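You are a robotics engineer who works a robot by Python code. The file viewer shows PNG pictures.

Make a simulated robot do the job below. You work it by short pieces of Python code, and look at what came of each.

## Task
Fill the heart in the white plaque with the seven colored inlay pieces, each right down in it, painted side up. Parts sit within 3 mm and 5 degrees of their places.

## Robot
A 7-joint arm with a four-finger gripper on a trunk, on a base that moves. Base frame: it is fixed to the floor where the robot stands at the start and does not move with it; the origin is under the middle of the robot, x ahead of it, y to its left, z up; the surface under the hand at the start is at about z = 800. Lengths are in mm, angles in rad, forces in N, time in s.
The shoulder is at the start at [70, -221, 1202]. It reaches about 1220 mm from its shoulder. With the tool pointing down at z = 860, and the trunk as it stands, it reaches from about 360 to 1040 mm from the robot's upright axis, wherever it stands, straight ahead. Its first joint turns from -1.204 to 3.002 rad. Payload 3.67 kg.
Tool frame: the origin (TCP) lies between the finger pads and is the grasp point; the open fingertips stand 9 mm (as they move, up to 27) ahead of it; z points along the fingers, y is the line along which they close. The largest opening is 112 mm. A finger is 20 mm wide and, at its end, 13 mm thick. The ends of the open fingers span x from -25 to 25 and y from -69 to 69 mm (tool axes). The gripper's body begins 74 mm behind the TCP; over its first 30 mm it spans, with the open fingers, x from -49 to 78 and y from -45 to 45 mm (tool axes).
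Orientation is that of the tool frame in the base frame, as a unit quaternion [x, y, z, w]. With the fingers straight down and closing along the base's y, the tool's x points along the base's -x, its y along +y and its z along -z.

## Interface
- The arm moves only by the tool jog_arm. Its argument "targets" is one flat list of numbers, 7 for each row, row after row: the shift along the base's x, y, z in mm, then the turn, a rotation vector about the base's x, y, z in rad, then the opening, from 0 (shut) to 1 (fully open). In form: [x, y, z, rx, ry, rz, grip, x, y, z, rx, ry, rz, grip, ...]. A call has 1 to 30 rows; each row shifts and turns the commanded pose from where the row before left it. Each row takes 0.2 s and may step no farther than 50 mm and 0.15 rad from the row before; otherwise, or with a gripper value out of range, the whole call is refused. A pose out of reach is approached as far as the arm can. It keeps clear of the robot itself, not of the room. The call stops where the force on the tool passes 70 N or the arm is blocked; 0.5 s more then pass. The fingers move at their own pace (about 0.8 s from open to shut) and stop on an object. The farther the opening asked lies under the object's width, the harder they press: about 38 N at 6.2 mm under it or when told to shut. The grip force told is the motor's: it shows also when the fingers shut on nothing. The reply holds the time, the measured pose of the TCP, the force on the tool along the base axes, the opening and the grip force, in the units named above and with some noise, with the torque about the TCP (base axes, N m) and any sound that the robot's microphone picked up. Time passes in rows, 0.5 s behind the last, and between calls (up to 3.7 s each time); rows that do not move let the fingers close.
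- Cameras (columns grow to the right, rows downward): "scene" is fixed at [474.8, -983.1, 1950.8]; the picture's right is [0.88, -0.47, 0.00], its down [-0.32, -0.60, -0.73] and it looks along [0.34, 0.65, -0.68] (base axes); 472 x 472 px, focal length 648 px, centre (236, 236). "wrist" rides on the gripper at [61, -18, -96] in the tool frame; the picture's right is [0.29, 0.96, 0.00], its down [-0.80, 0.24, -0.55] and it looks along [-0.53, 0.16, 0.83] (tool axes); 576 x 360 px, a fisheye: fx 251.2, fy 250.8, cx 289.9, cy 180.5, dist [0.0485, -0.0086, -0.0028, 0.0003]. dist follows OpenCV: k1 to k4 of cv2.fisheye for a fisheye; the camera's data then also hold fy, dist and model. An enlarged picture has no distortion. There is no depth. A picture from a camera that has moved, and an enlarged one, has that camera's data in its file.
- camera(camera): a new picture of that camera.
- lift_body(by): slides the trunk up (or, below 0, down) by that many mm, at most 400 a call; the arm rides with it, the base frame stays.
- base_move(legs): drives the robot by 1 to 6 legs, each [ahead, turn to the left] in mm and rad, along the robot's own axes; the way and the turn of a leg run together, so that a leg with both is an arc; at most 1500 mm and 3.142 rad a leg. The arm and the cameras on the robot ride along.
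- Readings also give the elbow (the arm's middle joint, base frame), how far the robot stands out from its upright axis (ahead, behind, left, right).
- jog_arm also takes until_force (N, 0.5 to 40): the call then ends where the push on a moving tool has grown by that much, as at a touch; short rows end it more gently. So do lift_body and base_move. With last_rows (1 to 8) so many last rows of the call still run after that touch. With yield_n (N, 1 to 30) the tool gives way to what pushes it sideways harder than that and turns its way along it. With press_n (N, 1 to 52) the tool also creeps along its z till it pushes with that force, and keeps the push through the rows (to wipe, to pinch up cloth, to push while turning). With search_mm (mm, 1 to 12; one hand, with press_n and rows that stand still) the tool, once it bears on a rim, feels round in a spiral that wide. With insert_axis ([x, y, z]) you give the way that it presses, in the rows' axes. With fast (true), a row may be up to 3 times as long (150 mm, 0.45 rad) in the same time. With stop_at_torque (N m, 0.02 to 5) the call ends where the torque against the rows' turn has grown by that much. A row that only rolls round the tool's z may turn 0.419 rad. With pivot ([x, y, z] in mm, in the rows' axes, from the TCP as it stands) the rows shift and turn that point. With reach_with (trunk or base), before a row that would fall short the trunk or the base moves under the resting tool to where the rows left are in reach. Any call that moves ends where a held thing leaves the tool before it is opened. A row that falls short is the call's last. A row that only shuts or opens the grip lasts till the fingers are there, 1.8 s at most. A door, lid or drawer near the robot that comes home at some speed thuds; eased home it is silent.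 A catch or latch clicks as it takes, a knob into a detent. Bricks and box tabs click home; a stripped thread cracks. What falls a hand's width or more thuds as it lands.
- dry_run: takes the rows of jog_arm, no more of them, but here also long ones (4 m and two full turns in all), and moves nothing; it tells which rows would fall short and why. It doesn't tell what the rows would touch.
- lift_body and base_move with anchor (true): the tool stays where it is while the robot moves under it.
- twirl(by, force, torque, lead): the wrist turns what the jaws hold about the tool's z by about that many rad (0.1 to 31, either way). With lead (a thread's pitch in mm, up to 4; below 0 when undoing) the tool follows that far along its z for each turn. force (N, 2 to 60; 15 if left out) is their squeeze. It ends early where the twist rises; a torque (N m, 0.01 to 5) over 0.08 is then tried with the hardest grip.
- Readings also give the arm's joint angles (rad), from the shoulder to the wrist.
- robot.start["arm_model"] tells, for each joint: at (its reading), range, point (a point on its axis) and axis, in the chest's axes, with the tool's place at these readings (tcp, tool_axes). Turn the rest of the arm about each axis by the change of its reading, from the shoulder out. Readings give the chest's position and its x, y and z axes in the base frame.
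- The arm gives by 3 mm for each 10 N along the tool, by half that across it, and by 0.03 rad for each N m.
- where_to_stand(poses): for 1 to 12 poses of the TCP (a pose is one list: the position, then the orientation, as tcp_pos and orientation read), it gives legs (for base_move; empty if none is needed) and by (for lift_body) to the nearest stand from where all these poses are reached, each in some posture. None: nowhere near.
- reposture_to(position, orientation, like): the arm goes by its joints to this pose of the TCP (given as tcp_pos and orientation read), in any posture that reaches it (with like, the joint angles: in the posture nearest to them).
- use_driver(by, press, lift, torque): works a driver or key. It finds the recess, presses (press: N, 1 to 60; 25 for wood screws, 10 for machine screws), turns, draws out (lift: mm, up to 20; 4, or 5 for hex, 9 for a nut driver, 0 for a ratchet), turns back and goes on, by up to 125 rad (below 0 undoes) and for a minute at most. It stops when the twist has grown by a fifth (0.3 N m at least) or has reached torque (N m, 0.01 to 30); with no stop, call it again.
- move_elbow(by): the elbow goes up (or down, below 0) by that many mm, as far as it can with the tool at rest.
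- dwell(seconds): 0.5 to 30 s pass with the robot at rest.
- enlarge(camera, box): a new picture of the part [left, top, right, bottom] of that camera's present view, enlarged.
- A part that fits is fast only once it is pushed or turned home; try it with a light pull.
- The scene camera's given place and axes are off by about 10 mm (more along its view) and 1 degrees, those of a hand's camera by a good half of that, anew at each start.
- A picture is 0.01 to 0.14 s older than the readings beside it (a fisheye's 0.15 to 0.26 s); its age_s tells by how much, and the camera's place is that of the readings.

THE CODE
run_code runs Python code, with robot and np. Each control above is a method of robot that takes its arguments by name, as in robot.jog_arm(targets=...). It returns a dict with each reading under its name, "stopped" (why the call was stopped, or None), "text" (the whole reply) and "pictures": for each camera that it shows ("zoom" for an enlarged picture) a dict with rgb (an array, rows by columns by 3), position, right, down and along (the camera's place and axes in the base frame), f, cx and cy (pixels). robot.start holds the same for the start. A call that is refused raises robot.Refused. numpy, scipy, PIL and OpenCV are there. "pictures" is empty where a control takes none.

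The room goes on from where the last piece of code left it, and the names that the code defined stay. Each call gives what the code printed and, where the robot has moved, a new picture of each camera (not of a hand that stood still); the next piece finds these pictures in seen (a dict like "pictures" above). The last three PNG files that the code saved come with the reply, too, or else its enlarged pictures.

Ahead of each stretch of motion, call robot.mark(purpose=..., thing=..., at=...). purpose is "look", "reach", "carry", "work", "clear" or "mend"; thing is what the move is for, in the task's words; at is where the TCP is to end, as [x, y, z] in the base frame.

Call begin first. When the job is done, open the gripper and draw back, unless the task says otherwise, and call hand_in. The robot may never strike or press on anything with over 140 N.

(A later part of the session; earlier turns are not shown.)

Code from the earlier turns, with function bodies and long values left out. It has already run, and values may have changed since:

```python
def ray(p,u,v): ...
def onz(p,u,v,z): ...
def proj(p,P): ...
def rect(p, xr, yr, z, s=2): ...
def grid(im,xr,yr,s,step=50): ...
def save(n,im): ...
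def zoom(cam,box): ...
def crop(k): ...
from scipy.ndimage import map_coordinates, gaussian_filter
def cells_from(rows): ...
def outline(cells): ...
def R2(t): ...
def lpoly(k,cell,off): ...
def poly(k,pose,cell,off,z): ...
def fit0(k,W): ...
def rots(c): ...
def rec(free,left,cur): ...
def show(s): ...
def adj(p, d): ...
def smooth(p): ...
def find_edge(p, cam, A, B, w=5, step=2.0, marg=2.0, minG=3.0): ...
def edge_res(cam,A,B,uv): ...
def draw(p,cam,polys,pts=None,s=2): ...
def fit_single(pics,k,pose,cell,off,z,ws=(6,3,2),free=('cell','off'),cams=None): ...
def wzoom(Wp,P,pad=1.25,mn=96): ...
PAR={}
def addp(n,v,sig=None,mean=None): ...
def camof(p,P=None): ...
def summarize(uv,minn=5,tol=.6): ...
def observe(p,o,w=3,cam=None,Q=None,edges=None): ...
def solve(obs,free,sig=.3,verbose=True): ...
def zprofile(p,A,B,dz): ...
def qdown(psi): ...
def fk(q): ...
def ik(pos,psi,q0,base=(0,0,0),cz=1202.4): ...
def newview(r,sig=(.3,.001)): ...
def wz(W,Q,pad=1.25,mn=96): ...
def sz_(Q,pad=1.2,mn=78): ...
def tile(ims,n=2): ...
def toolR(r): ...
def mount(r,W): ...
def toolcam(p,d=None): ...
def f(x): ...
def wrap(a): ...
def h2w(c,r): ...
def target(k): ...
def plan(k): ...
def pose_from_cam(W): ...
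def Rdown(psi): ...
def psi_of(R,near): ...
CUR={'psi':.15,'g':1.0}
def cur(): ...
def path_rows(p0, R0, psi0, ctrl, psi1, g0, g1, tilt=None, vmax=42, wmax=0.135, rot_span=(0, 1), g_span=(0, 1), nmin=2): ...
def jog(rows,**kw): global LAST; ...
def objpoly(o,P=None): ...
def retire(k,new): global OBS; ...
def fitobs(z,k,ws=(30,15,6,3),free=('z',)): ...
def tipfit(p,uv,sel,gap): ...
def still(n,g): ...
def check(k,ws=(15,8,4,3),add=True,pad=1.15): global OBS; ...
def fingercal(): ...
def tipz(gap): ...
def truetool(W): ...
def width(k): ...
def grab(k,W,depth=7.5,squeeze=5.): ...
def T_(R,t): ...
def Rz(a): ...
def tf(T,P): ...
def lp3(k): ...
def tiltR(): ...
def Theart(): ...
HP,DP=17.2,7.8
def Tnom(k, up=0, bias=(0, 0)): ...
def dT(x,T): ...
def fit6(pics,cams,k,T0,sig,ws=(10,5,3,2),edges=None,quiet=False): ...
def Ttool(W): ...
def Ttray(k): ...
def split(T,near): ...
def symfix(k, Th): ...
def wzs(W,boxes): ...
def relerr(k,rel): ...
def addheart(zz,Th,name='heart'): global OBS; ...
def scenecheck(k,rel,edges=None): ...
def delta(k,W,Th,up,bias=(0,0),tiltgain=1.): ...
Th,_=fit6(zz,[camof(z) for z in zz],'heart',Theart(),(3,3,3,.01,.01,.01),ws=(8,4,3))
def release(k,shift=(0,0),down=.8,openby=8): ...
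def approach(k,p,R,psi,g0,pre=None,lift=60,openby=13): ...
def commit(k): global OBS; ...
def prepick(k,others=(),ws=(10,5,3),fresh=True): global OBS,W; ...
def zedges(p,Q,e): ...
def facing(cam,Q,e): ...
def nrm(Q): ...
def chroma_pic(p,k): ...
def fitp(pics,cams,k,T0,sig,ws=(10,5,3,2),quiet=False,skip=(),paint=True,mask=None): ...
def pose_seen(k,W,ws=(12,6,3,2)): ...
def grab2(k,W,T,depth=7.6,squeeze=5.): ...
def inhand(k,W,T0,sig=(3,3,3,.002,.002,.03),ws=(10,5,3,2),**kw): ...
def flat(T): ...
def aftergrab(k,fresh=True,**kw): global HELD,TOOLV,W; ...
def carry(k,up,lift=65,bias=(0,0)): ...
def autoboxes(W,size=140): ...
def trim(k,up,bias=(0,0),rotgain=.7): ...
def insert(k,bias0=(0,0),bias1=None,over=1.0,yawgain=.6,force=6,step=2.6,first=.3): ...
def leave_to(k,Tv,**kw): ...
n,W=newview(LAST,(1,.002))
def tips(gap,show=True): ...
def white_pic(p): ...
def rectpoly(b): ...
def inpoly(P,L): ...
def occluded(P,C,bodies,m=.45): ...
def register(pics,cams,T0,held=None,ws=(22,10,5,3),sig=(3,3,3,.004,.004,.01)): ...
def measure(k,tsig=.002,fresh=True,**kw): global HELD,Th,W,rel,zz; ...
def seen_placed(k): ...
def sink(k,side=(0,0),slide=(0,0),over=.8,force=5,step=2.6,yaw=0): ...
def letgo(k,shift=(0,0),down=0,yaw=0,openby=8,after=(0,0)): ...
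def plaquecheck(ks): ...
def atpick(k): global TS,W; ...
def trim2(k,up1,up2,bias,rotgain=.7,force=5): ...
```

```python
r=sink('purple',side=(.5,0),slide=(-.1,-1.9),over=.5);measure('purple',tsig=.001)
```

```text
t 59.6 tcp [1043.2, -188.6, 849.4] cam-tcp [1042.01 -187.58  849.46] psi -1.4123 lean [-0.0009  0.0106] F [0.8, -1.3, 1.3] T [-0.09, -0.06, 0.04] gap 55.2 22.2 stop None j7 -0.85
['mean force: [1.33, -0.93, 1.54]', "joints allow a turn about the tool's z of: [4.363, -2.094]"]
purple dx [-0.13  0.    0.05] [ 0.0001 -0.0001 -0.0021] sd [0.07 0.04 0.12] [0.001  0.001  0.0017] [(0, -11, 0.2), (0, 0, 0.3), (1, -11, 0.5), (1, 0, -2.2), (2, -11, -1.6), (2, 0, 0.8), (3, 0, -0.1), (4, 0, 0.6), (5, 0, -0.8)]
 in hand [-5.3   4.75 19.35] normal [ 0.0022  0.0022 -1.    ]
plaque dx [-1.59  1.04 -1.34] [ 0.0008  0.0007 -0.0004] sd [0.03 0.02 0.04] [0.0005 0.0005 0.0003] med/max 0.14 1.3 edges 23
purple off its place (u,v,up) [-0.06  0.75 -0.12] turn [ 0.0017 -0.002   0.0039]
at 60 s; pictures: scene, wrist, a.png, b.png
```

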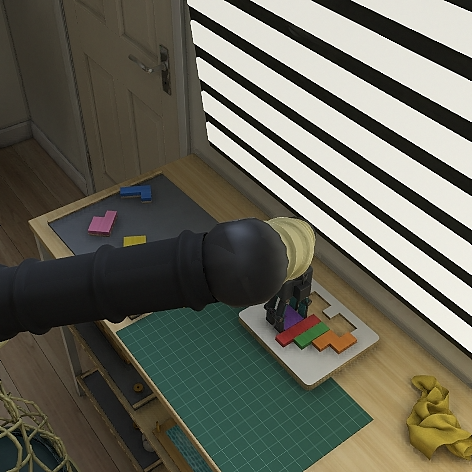

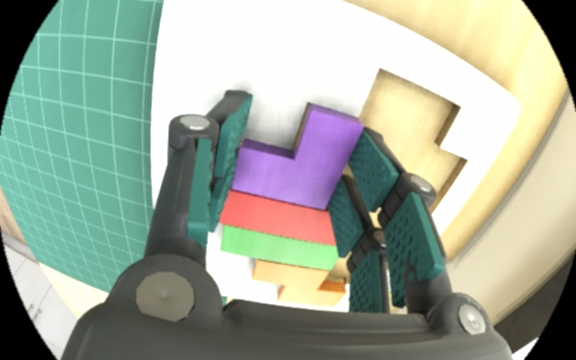

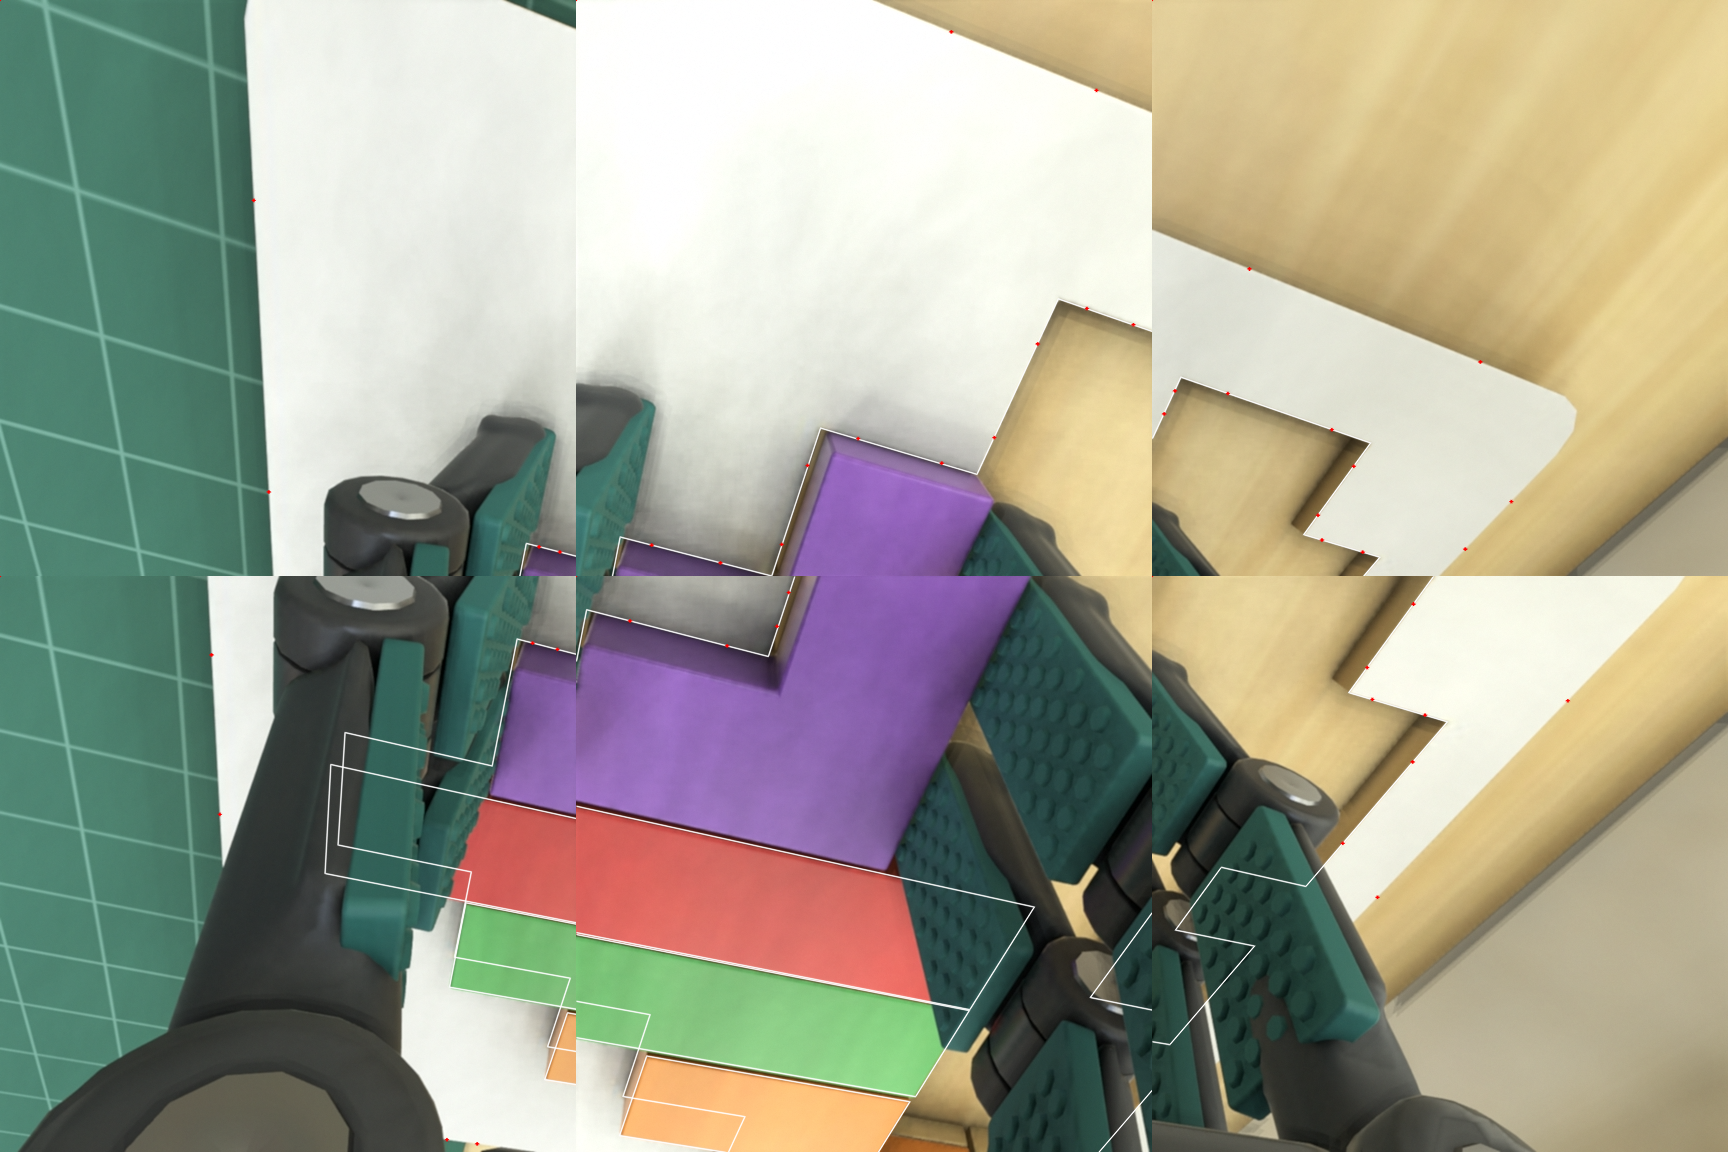

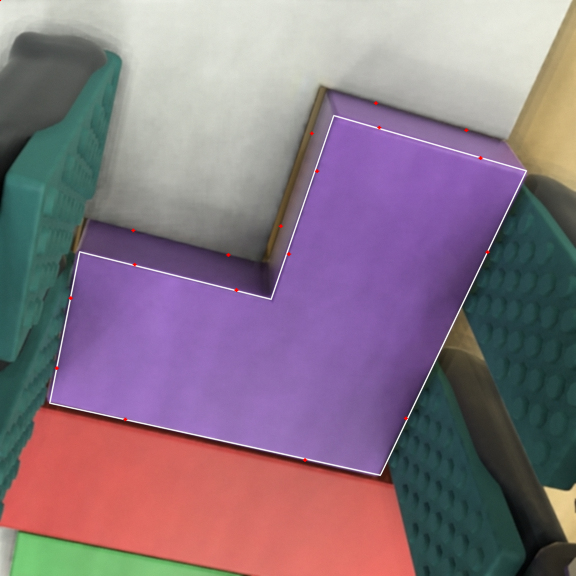

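```python
g=CUR['g'];r=jog(np.vstack([np.r_[Th[:3,:2]@np.array([0,-.5])+Th[:3,2]*.7,0,0,0,g],still(2,g)]));measure('purple',tsig=.001)
```

```text
t 60.3 tcp [1042.8, -188.7, 849.4] cam-tcp [1041.57 -187.59  849.45] psi -1.4125 lean [-0.0009  0.0109] F [0.7, -0.3, -0.1] T [-0.07, 0.02, 0.08] gap 55.2 22.2 stop None j7 -0.848
['mean force: [0.73, -0.49, 1.23]', "joints allow a turn about the tool's z of: [4.363, -2.094]"]
purple dx [ 0.07  0.02 -0.2 ] [ 0.0001 -0.0001  0.0018] sd [0.07 0.04 0.12] [0.001  0.001  0.0018] [(0, -11, 0.2), (0, 0, 0.4), (1, -11, 0.0), (1, 0, -1.8), (2, -11, -1.9), (2, 0, 0.7), (3, 0, -0.1), (4, 0, 0.5), (5, 0, -0.8)]
 in hand [-5.23  4.76 19.16] normal [ 0.0023  0.0023 -1.    ]
plaque dx [-1.41  1.15 -1.32] [ 0.0009  0.0005 -0.0006] sd [0.03 0.02 0.04] [0.0005 0.0004 0.0003] med/max 0.14 0.6 edges 23
purple off its place (u,v,up) [-0.12  0.11  0.04] turn [ 0.001  -0.0021  0.0021]
at 60 s; pictures: scene, wrist, a.png, b.png
```

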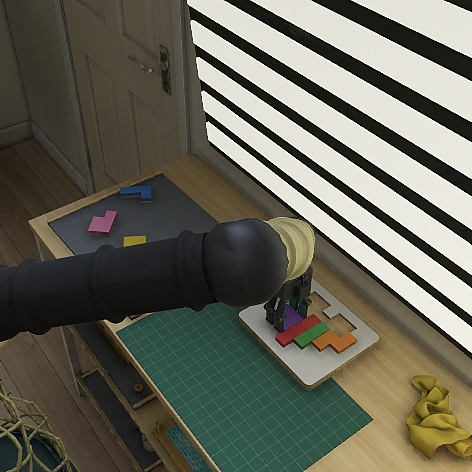

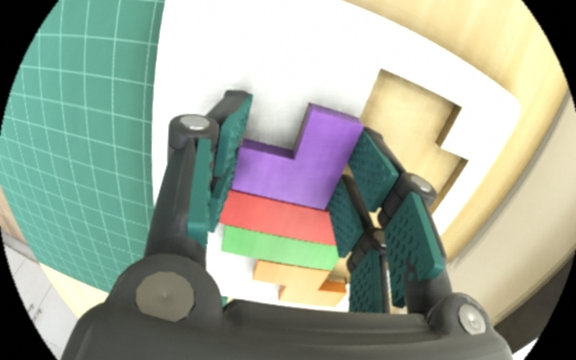

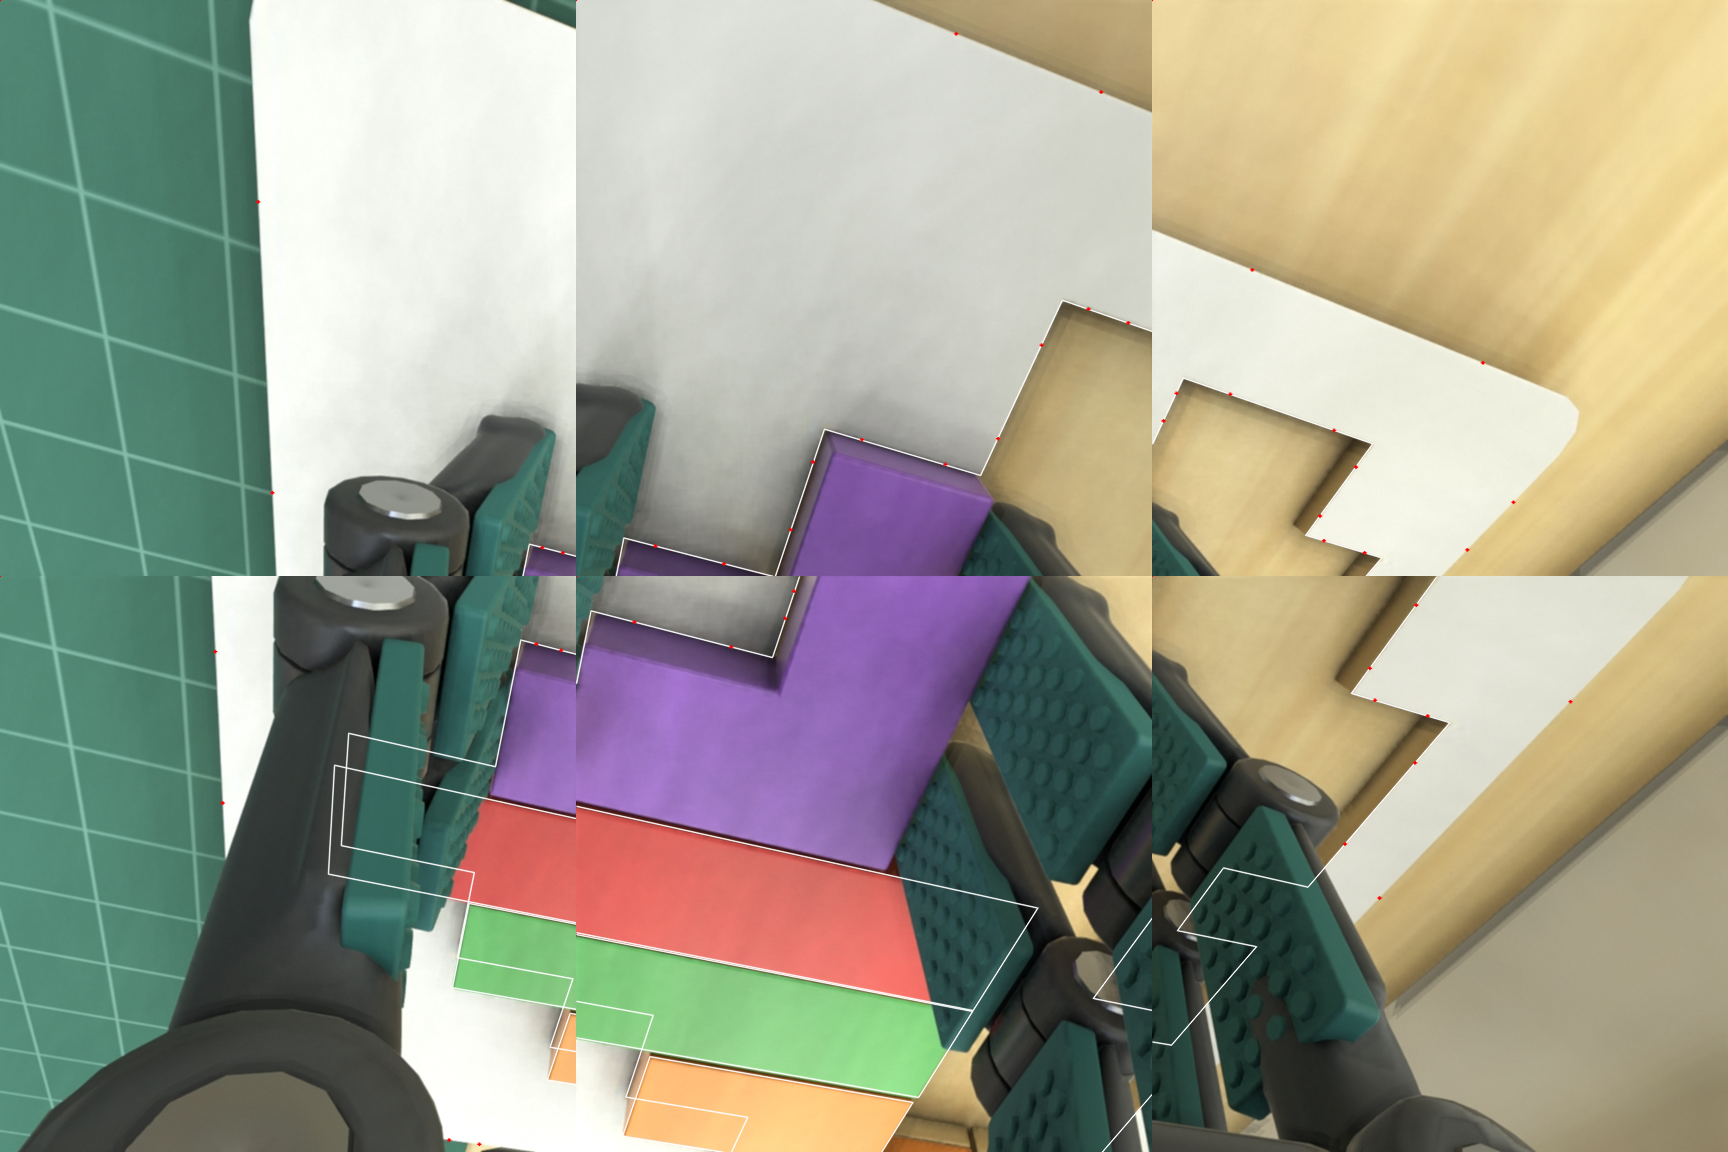

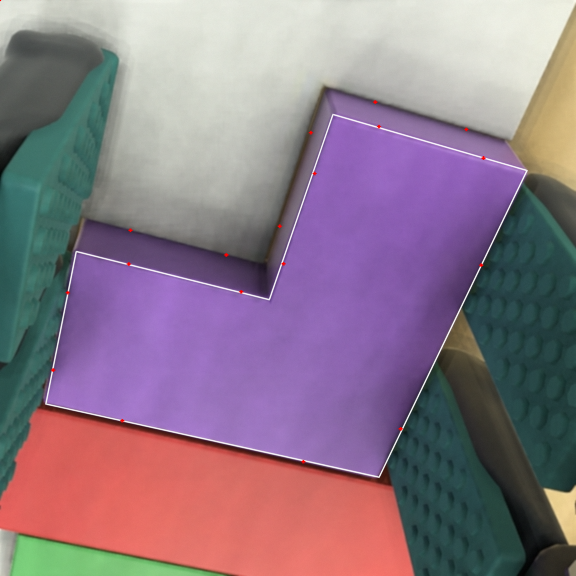

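```python
r,Tv=letgo('purple',shift=(0,-.4),openby=8)
r=leave_to('pink',Tv,openby=12)
plaquecheck(['orange','red','green','purple']);atpick('pink')
```

```text
t 61.4 tcp [1041.6, -189.0, 849.3] cam-tcp [1040.25 -188.57  849.89] psi -1.4126 lean [0.0024 0.0174] F [-0.3, -0.5, 0.2] T [0.0, 0.0, -0.02] gap 63.6 0.1 stop None j7 -0.859
['mean force: [0.33, -0.28, 0.27]', "joints allow a turn about the tool's z of: [4.363, -2.094]"]
25 rows; to [778.23 304.9  861.95] 0.9634
t 66.5 tcp [776.9, 305.8, 861.7] cam-tcp [776.42 308.15 862.84] psi 0.9629 lean [-0.0043 -0.0003] F [-0.7, 0.2, 0.2] T [0.01, 0.05, 0.0] gap 67.2 0.1 stop None j7 -2.251
['mean force: [-0.12, 0.2, -0.07]', "joints allow a turn about the tool's z of: [4.014, -0.698]"]
plaque dx [-0.08 -0.02  0.  ] [-0.0001 -0.     -0.0005] sd [0.02 0.02 0.01] [0.0002 0.0002 0.0003] med/max 0.04 0.2 edges 62
orange off its place (u,v,up) [ 0.27 -0.52  0.44] turn [-0.0001  0.     -0.    ]
red off its place (u,v,up) [-0.18 -0.02  0.45] turn [-0.0001  0.0001 -0.0016]
green off its place (u,v,up) [-0.69 -0.01  0.45] turn [-0.0001  0.      0.0018]
purple off its place (u,v,up) [-0.71 -0.47  0.44] turn [-0.     -0.     -0.0002]
pink dx [-0.42  1.1   0.21] [-0.0003 -0.      0.0007] sd [0.04 0.06 0.12] [0.0019 0.0017 0.0012] [(0, 0, 0.0), (1, 0, -0.2), (2, 0, 0.1), (3, -11, -0.3), (3, 0, 0.5), (4, 0, 0.1), (5, 0, 0.0)]
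tool [776.42 308.15 862.84] plan (array([778.2337, 304.8963]), np.float64(0.9634397844778133))
at 67 s; pictures: scene, wrist, b.png, a.png
```

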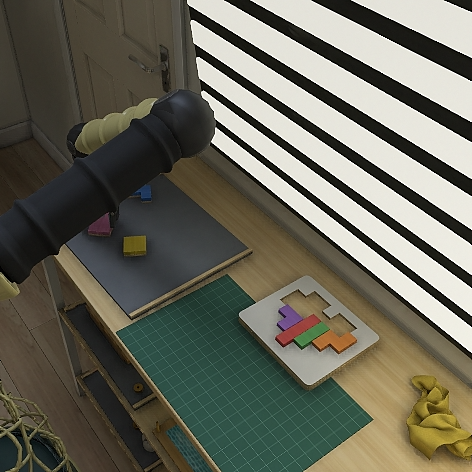

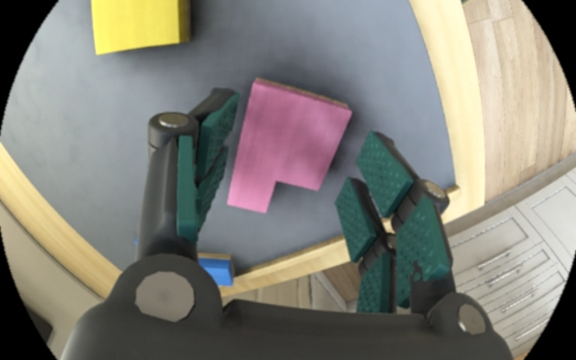

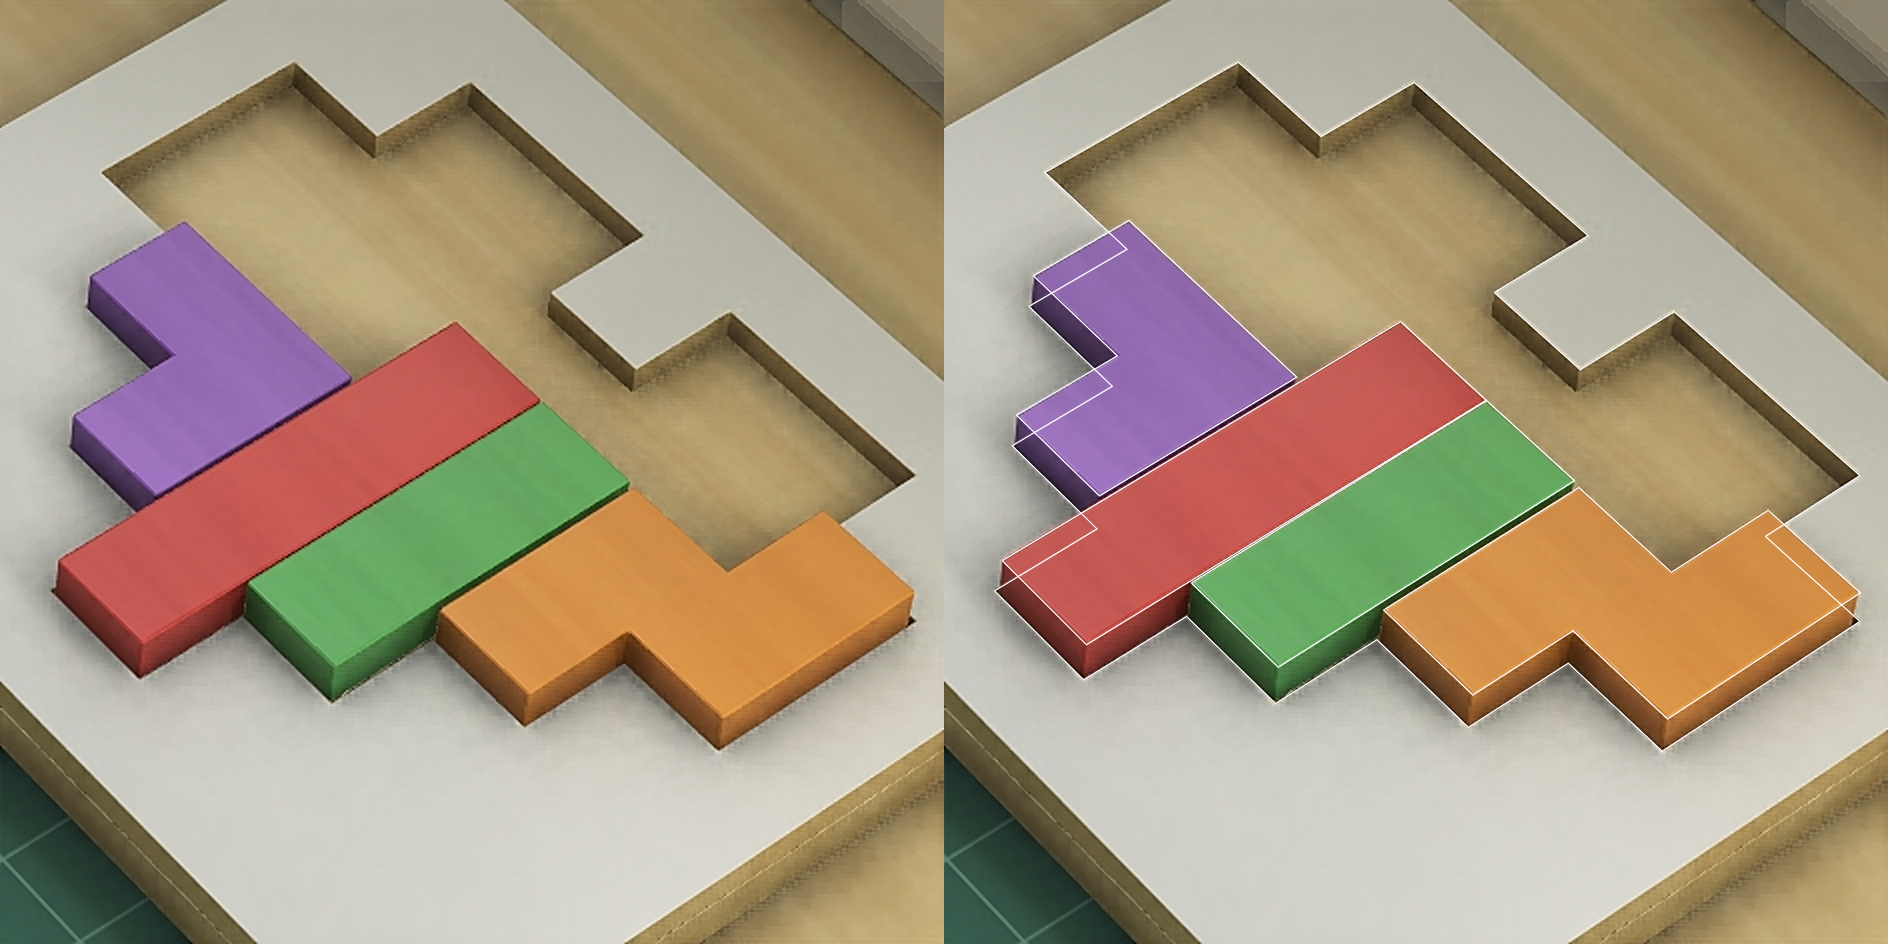

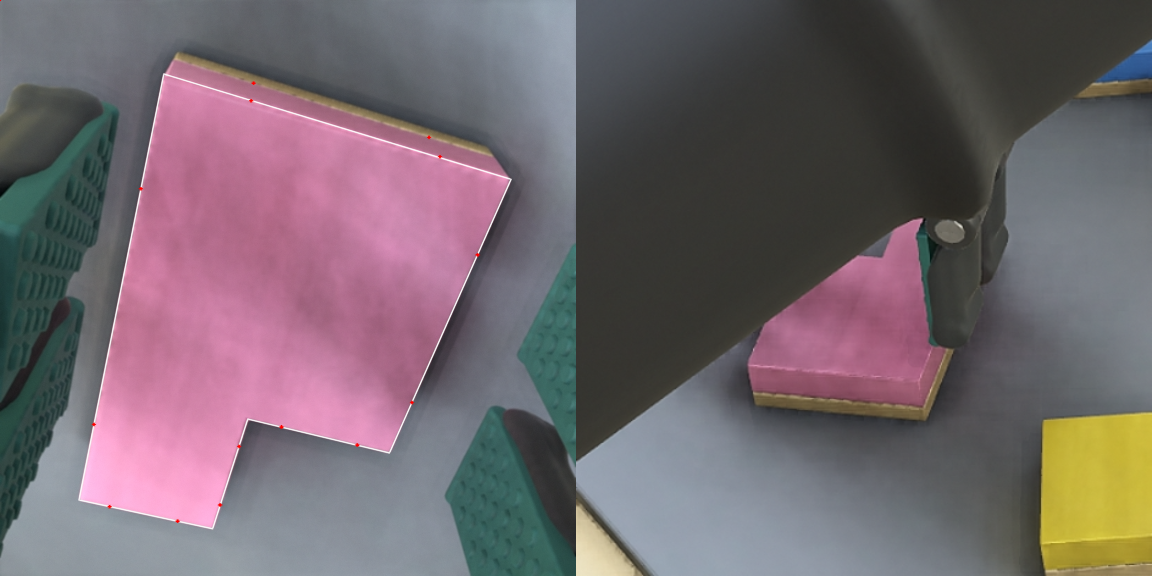

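```python
r=grab2('pink',W,TS,depth=7.7,squeeze=5);aftergrab('pink')
```

```text
from [776.42 308.15 862.84] 0.9629 to [777.82 305.99 844.14] 0.9641
t 68.9 tcp [777.4, 303.9, 844.0] cam-tcp [777.66 305.94 843.6 ] psi 0.9608 lean [ 0.0033 -0.0047] F [-0.2, -0.1, 0.1] T [0.02, -0.01, 0.01] gap 55.7 22.5 stop None j7 -2.239
['mean force: [0.17, 0.06, 0.16]', "joints allow a turn about the tool's z of: [4.363, -0.698]"]
pink dx [-0.03  0.68 -0.62] [ 0.0007 -0.0016  0.0093] sd [0.09 0.04 0.12] [0.0019 0.0017 0.0013] [(0, 0, -0.1), (1, 0, 2.2), (2, 0, -1.2), (3, -11, 0.8), (4, 0, -0.9), (5, 0, 0.1)]
 in hand [-8.66 -3.13 16.98] normal [ 0.0016  0.0007 -1.    ]
fingertips under the top by 8.54 tool by sight [778.35 305.53 843.04]
at 69 s; pictures: scene, wrist, a.png
```

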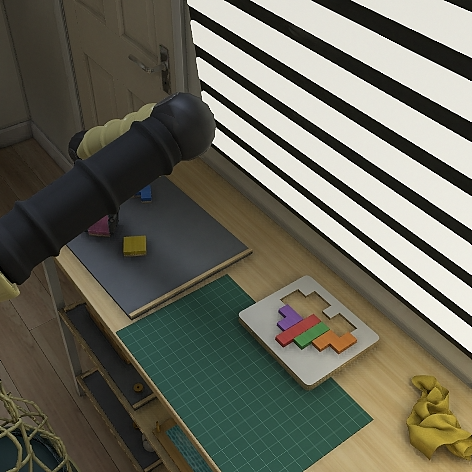

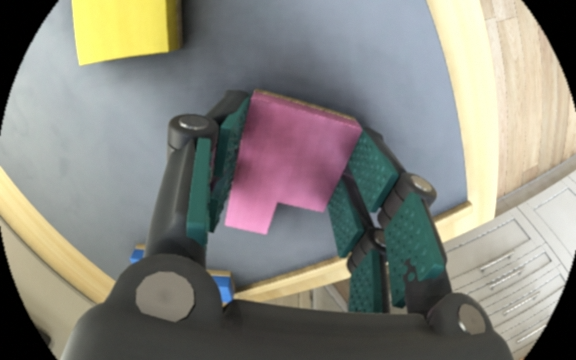

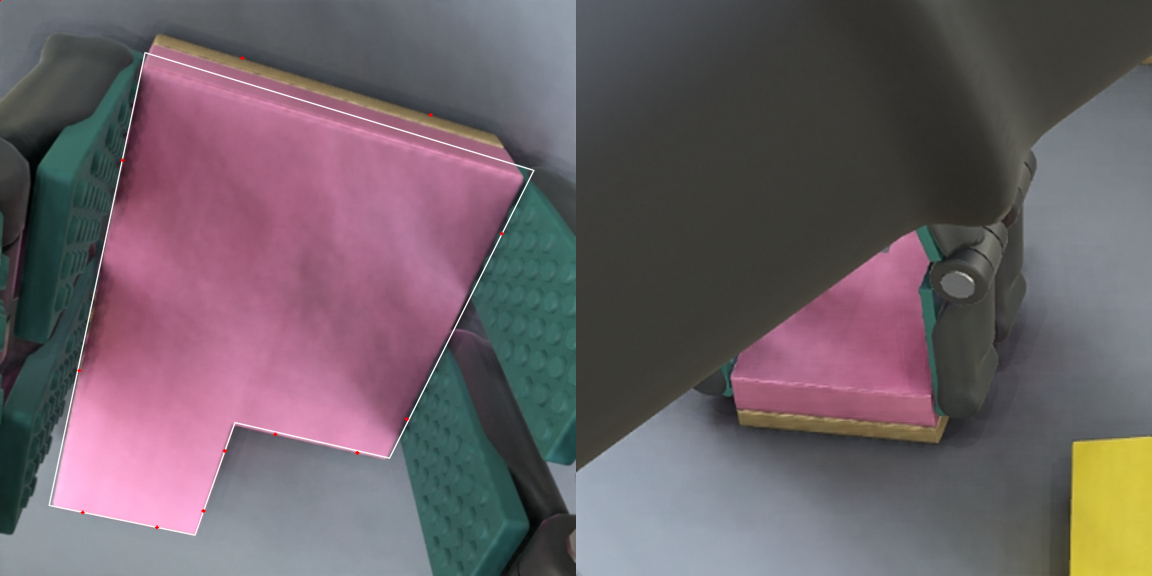

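```python
_fe=find_edge
def find_edge(p,cam,A,B,w=5,step=2.0,marg=2.0,minG=3.0):
    if '_in' not in p: return _fe(p,cam,A,B,w,step,marg,minG)
    im=p['_s'][...,0];L=np.linalg.norm(B-A);ts=np.arange(marg,L-marg+1e-6,step)/L;P=A+ts[:,None]*(B-A)
    uv=proj(cam,P);a,b=proj(cam,A),proj(cam,B);t=(b-a)/np.linalg.norm(b-a);n=np.array([-t[1],t[0]])
    u=(B-A)/L;outw=np.cross(u,p['_in'])
    if (proj(cam,P[0]+outw)-uv[0])@n<0: n=-n
    o=np.arange(-w-2,w+2.01,.25);tt=np.linspace(-3,3,5);G=uv[:,None,None,:]+o[None,:,None,None]*n+tt[None,None,:,None]*t
    pr=map_coordinates(im,[G[...,1]-.5,G[...,0]-.5],order=1,mode='nearest').mean(2);g=(pr[:,:-4]-pr[:,4:])*1.7;oo=o[2:-2];out=[]
    for i in range(len(uv)):
        if uv[i].min()<w+3 or uv[i].max()>im.shape[0]-w-3: continue
        j=np.where(np.abs(oo)<=w,g[i],0).argmax()
        if g[i,j]<minG or abs(oo[j])>=w-.01: continue
        m=(np.abs(oo-oo[j])<=2)&(g[i]>.6*g[i,j]);ww=g[i][m]-.6*g[i,j];out.append(uv[i]+n*(ww*oo[m]).sum()/ww.sum())
    return np.array(out).reshape(-1,2)
_fitp=fitp
def fitp(pics,cams,k,T0,*a,**kw):
    for p in pics: chroma_pic(p,k)['_in']=T0[:3,2]
    return _fitp(pics,cams,k,T0,*a,**kw)
aftergrab('pink',fresh=False)
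```

```text
pink dx [-2.07  0.77  1.22] [-0.0008  0.0005  0.0027] sd [0.06 0.04 0.1 ] [0.0018 0.0016 0.0012] [(0, 0, 0.1), (1, 0, 0.1), (2, 0, 0.0), (3, -11, -0.1), (3, 0, 0.5), (4, 0, 0.1), (5, 0, -0.2)]
 in hand [-10.7   -3.04  18.83] normal [-0.0005 -0.0008 -1.    ]
fingertips under the top by 6.7 tool by sight [777.18 303.83 844.87]
at 69 s; pictures: a.png
```

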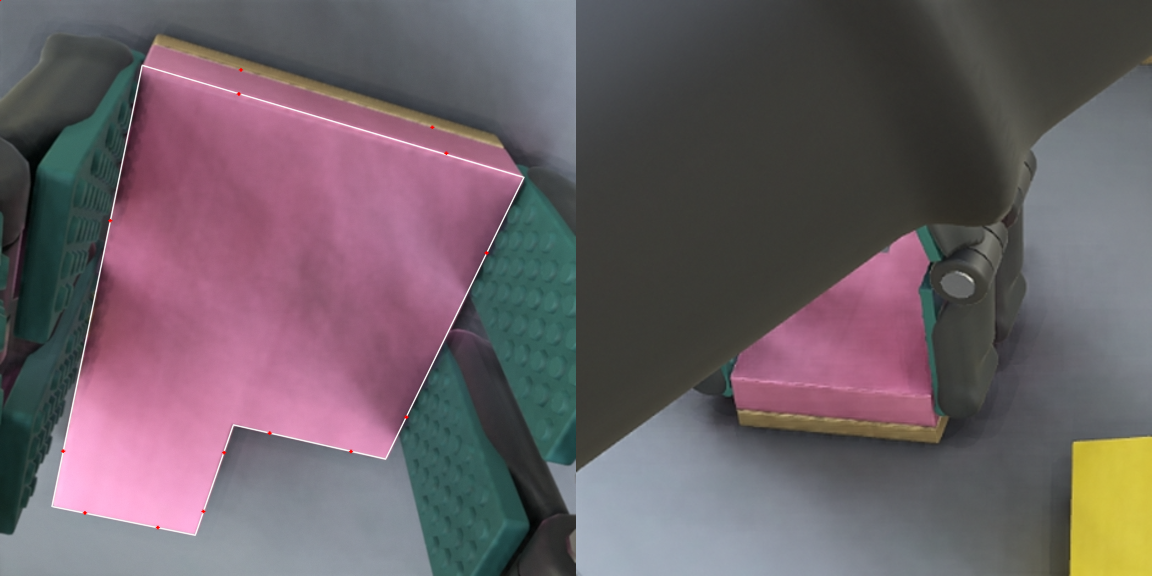

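```python
r=carry('pink',HP+3.5,bias=(0,1.5))
measure('pink',tsig=.001)
```

```text
25 rows; to [1127.62 -173.2   869.86] -1.4082 [-0.0031  0.0144 -0.    ]
[[ 17.9  -24.37  -3.22  -0.     0.    -0.12]
 [ 17.45 -23.76  -7.15   0.     0.     0.  ]
 [  7.55 -10.28 -16.41   0.     0.     0.  ]
 [  0.1   -0.13  -8.29   0.     0.     0.  ]]
t 74.3 tcp [1129.8, -174.3, 867.4] cam-tcp [1129.83 -173.6   868.14] psi -1.4081 lean [-0.0012  0.0119] F [-0.5, -1.3, -0.2] T [0.03, 0.01, -0.01] gap 55.7 22.9 stop None j7 -1.019
['mean force: [-0.2, 0.16, -0.25]', "joints allow a turn about the tool's z of: [4.363, -1.92]"]
pink dx [-0.05  0.18  0.2 ] [ 0.0001 -0.0002  0.0001] sd [0.06 0.04 0.09] [0.001  0.0009 0.0014] [(0, 0, -1.9), (1, 0, -0.0), (2, 0, -0.0), (3, -11, 0.1), (3, 0, 0.1), (4, 0, -0.2), (5, 0, 0.1)]
 in hand [-10.75  -2.86  19.03] normal [-0.0003 -0.0007 -1.    ]
plaque dx [-1.09  1.37 -0.47] [-0.0013 -0.0008 -0.0013] sd [0.02 0.02 0.04] [0.0004 0.0006 0.0003] med/max 0.07 0.9 edges 21
pink off its place (u,v,up) [ 2.28  4.7  19.28] turn [0.002  0.0026 0.0014]
at 74 s; pictures: scene, wrist, a.png, b.png
```

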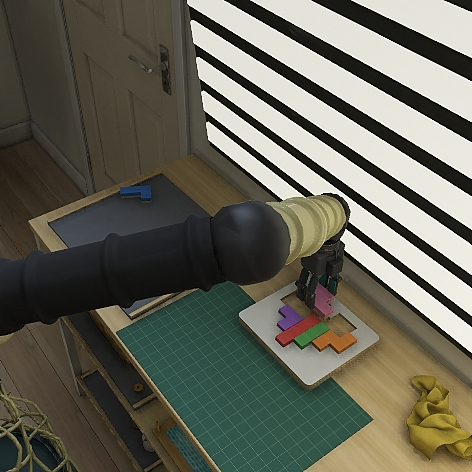

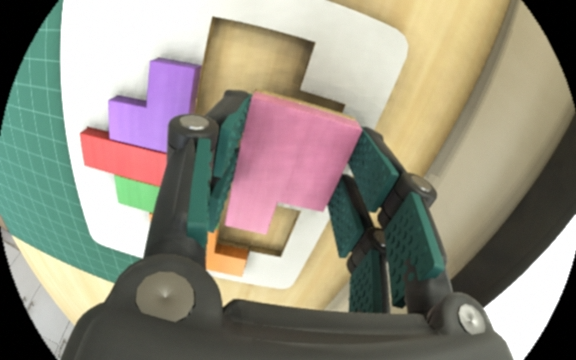

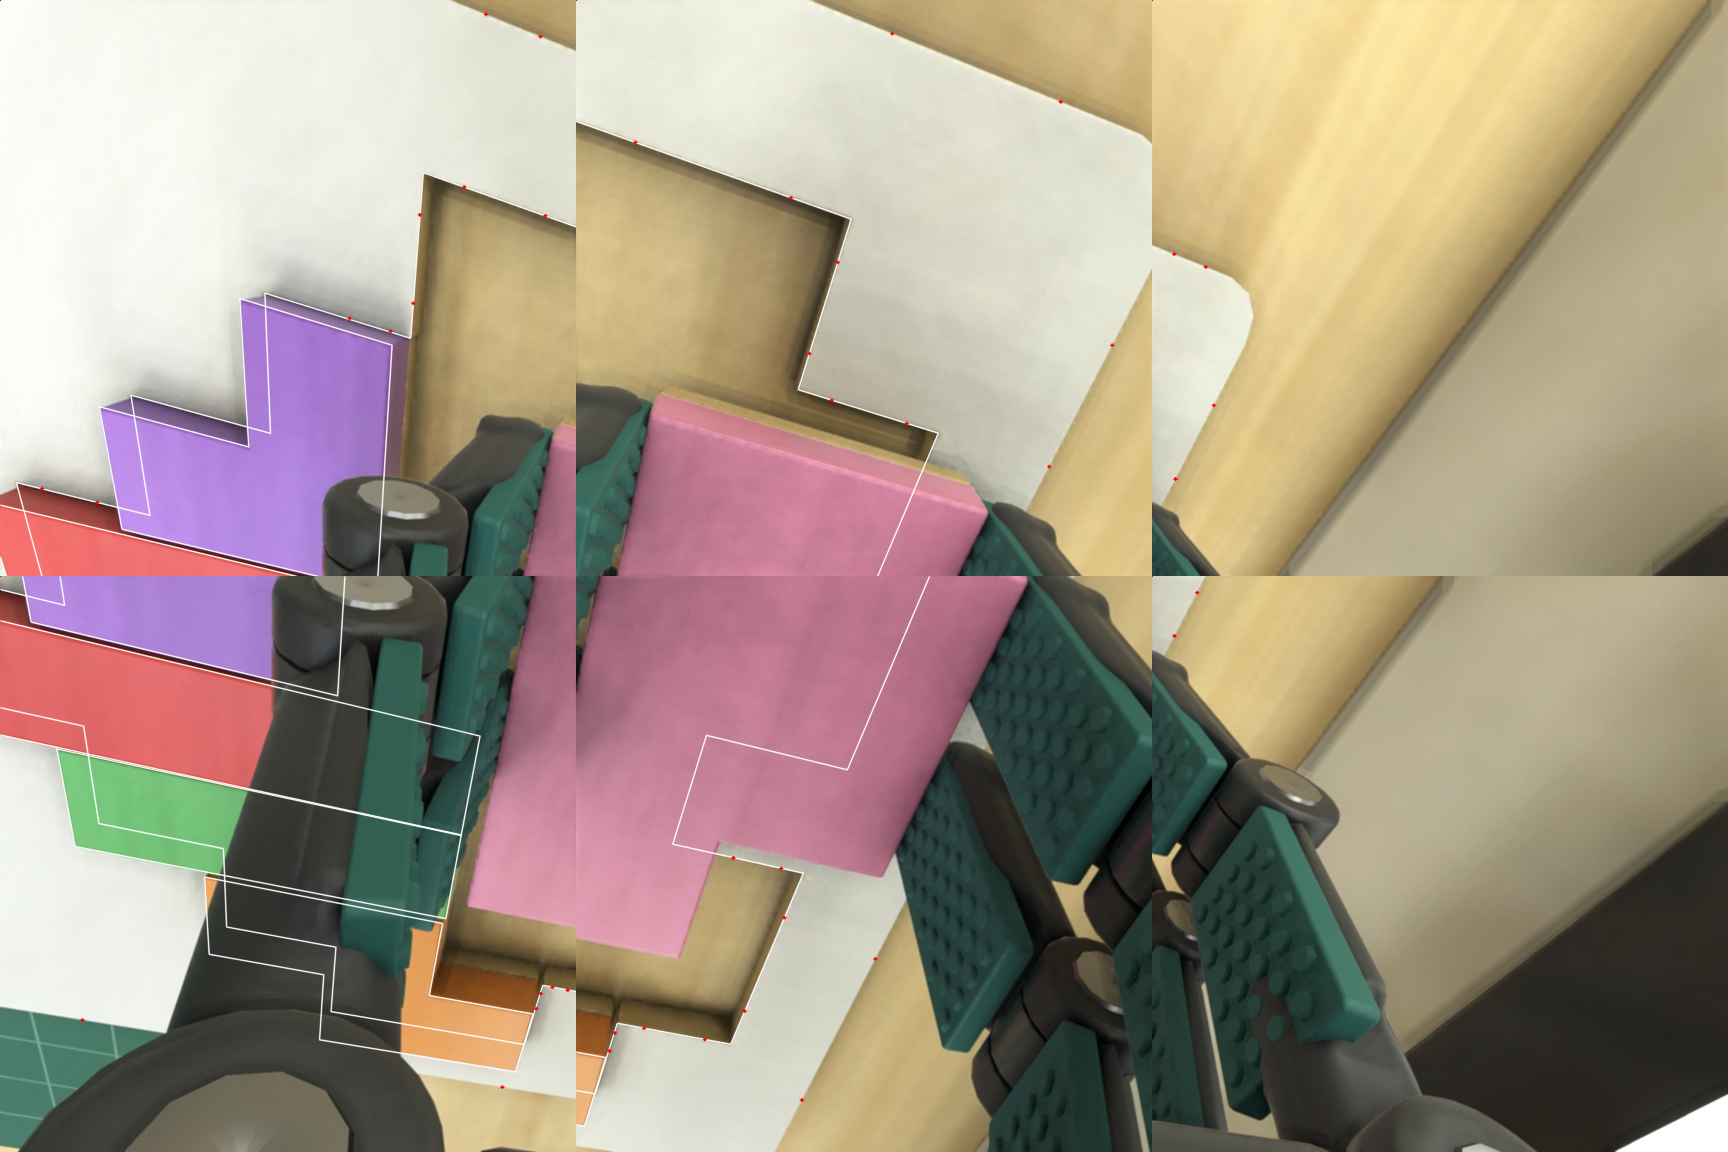

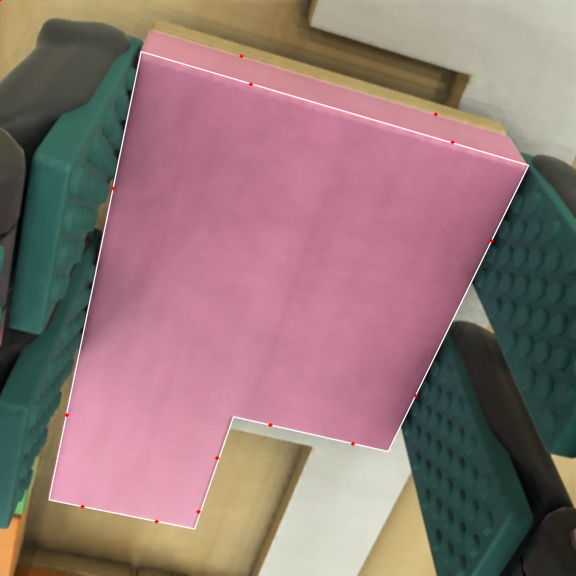

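```python
r=trim2('pink',15.5,DP+2.3,(0,0),rotgain=.5);measure('pink',tsig=.001)
```

```text
trim [-5.007  1.532 -3.759 -0.001  0.001 -0.001]
t 75.5 tcp [1124.9, -172.5, 859.4] cam-tcp [1124.03 -172.8   858.77] psi -1.406 lean [-0.0019  0.0121] F [-0.9, 0.0, 0.2] T [-0.04, 0.02, -0.03] gap 55.7 23.1 stop None j7 -1.004
['mean force: [-0.39, 0.27, -0.58]', "joints allow a turn about the tool's z of: [4.363, -2.094]"]
pink dx [-0.01 -0.07  0.06] [ 0.0002 -0.0003  0.0022] sd [0.06 0.04 0.09] [0.001  0.0009 0.0013] [(0, 0, -1.4), (1, 0, -0.1), (2, 0, 0.0), (3, -11, 0.1), (3, 0, 0.0), (4, 0, -0.2), (5, 0, 0.1)]
 in hand [-10.76  -2.93  19.1 ] normal [-0.     -0.0005 -1.    ]
plaque dx [-1.01 -0.8  -1.34] [-0.0016 -0.0012  0.0008] sd [0.03 0.02 0.04] [0.0004 0.0005 0.0003] med/max 0.07 0.8 edges 18
pink off its place (u,v,up) [-1.49 -0.49 10.67] turn [ 0.0013  0.0022 -0.0008]
at 76 s; pictures: scene, wrist, a.png, b.png
```

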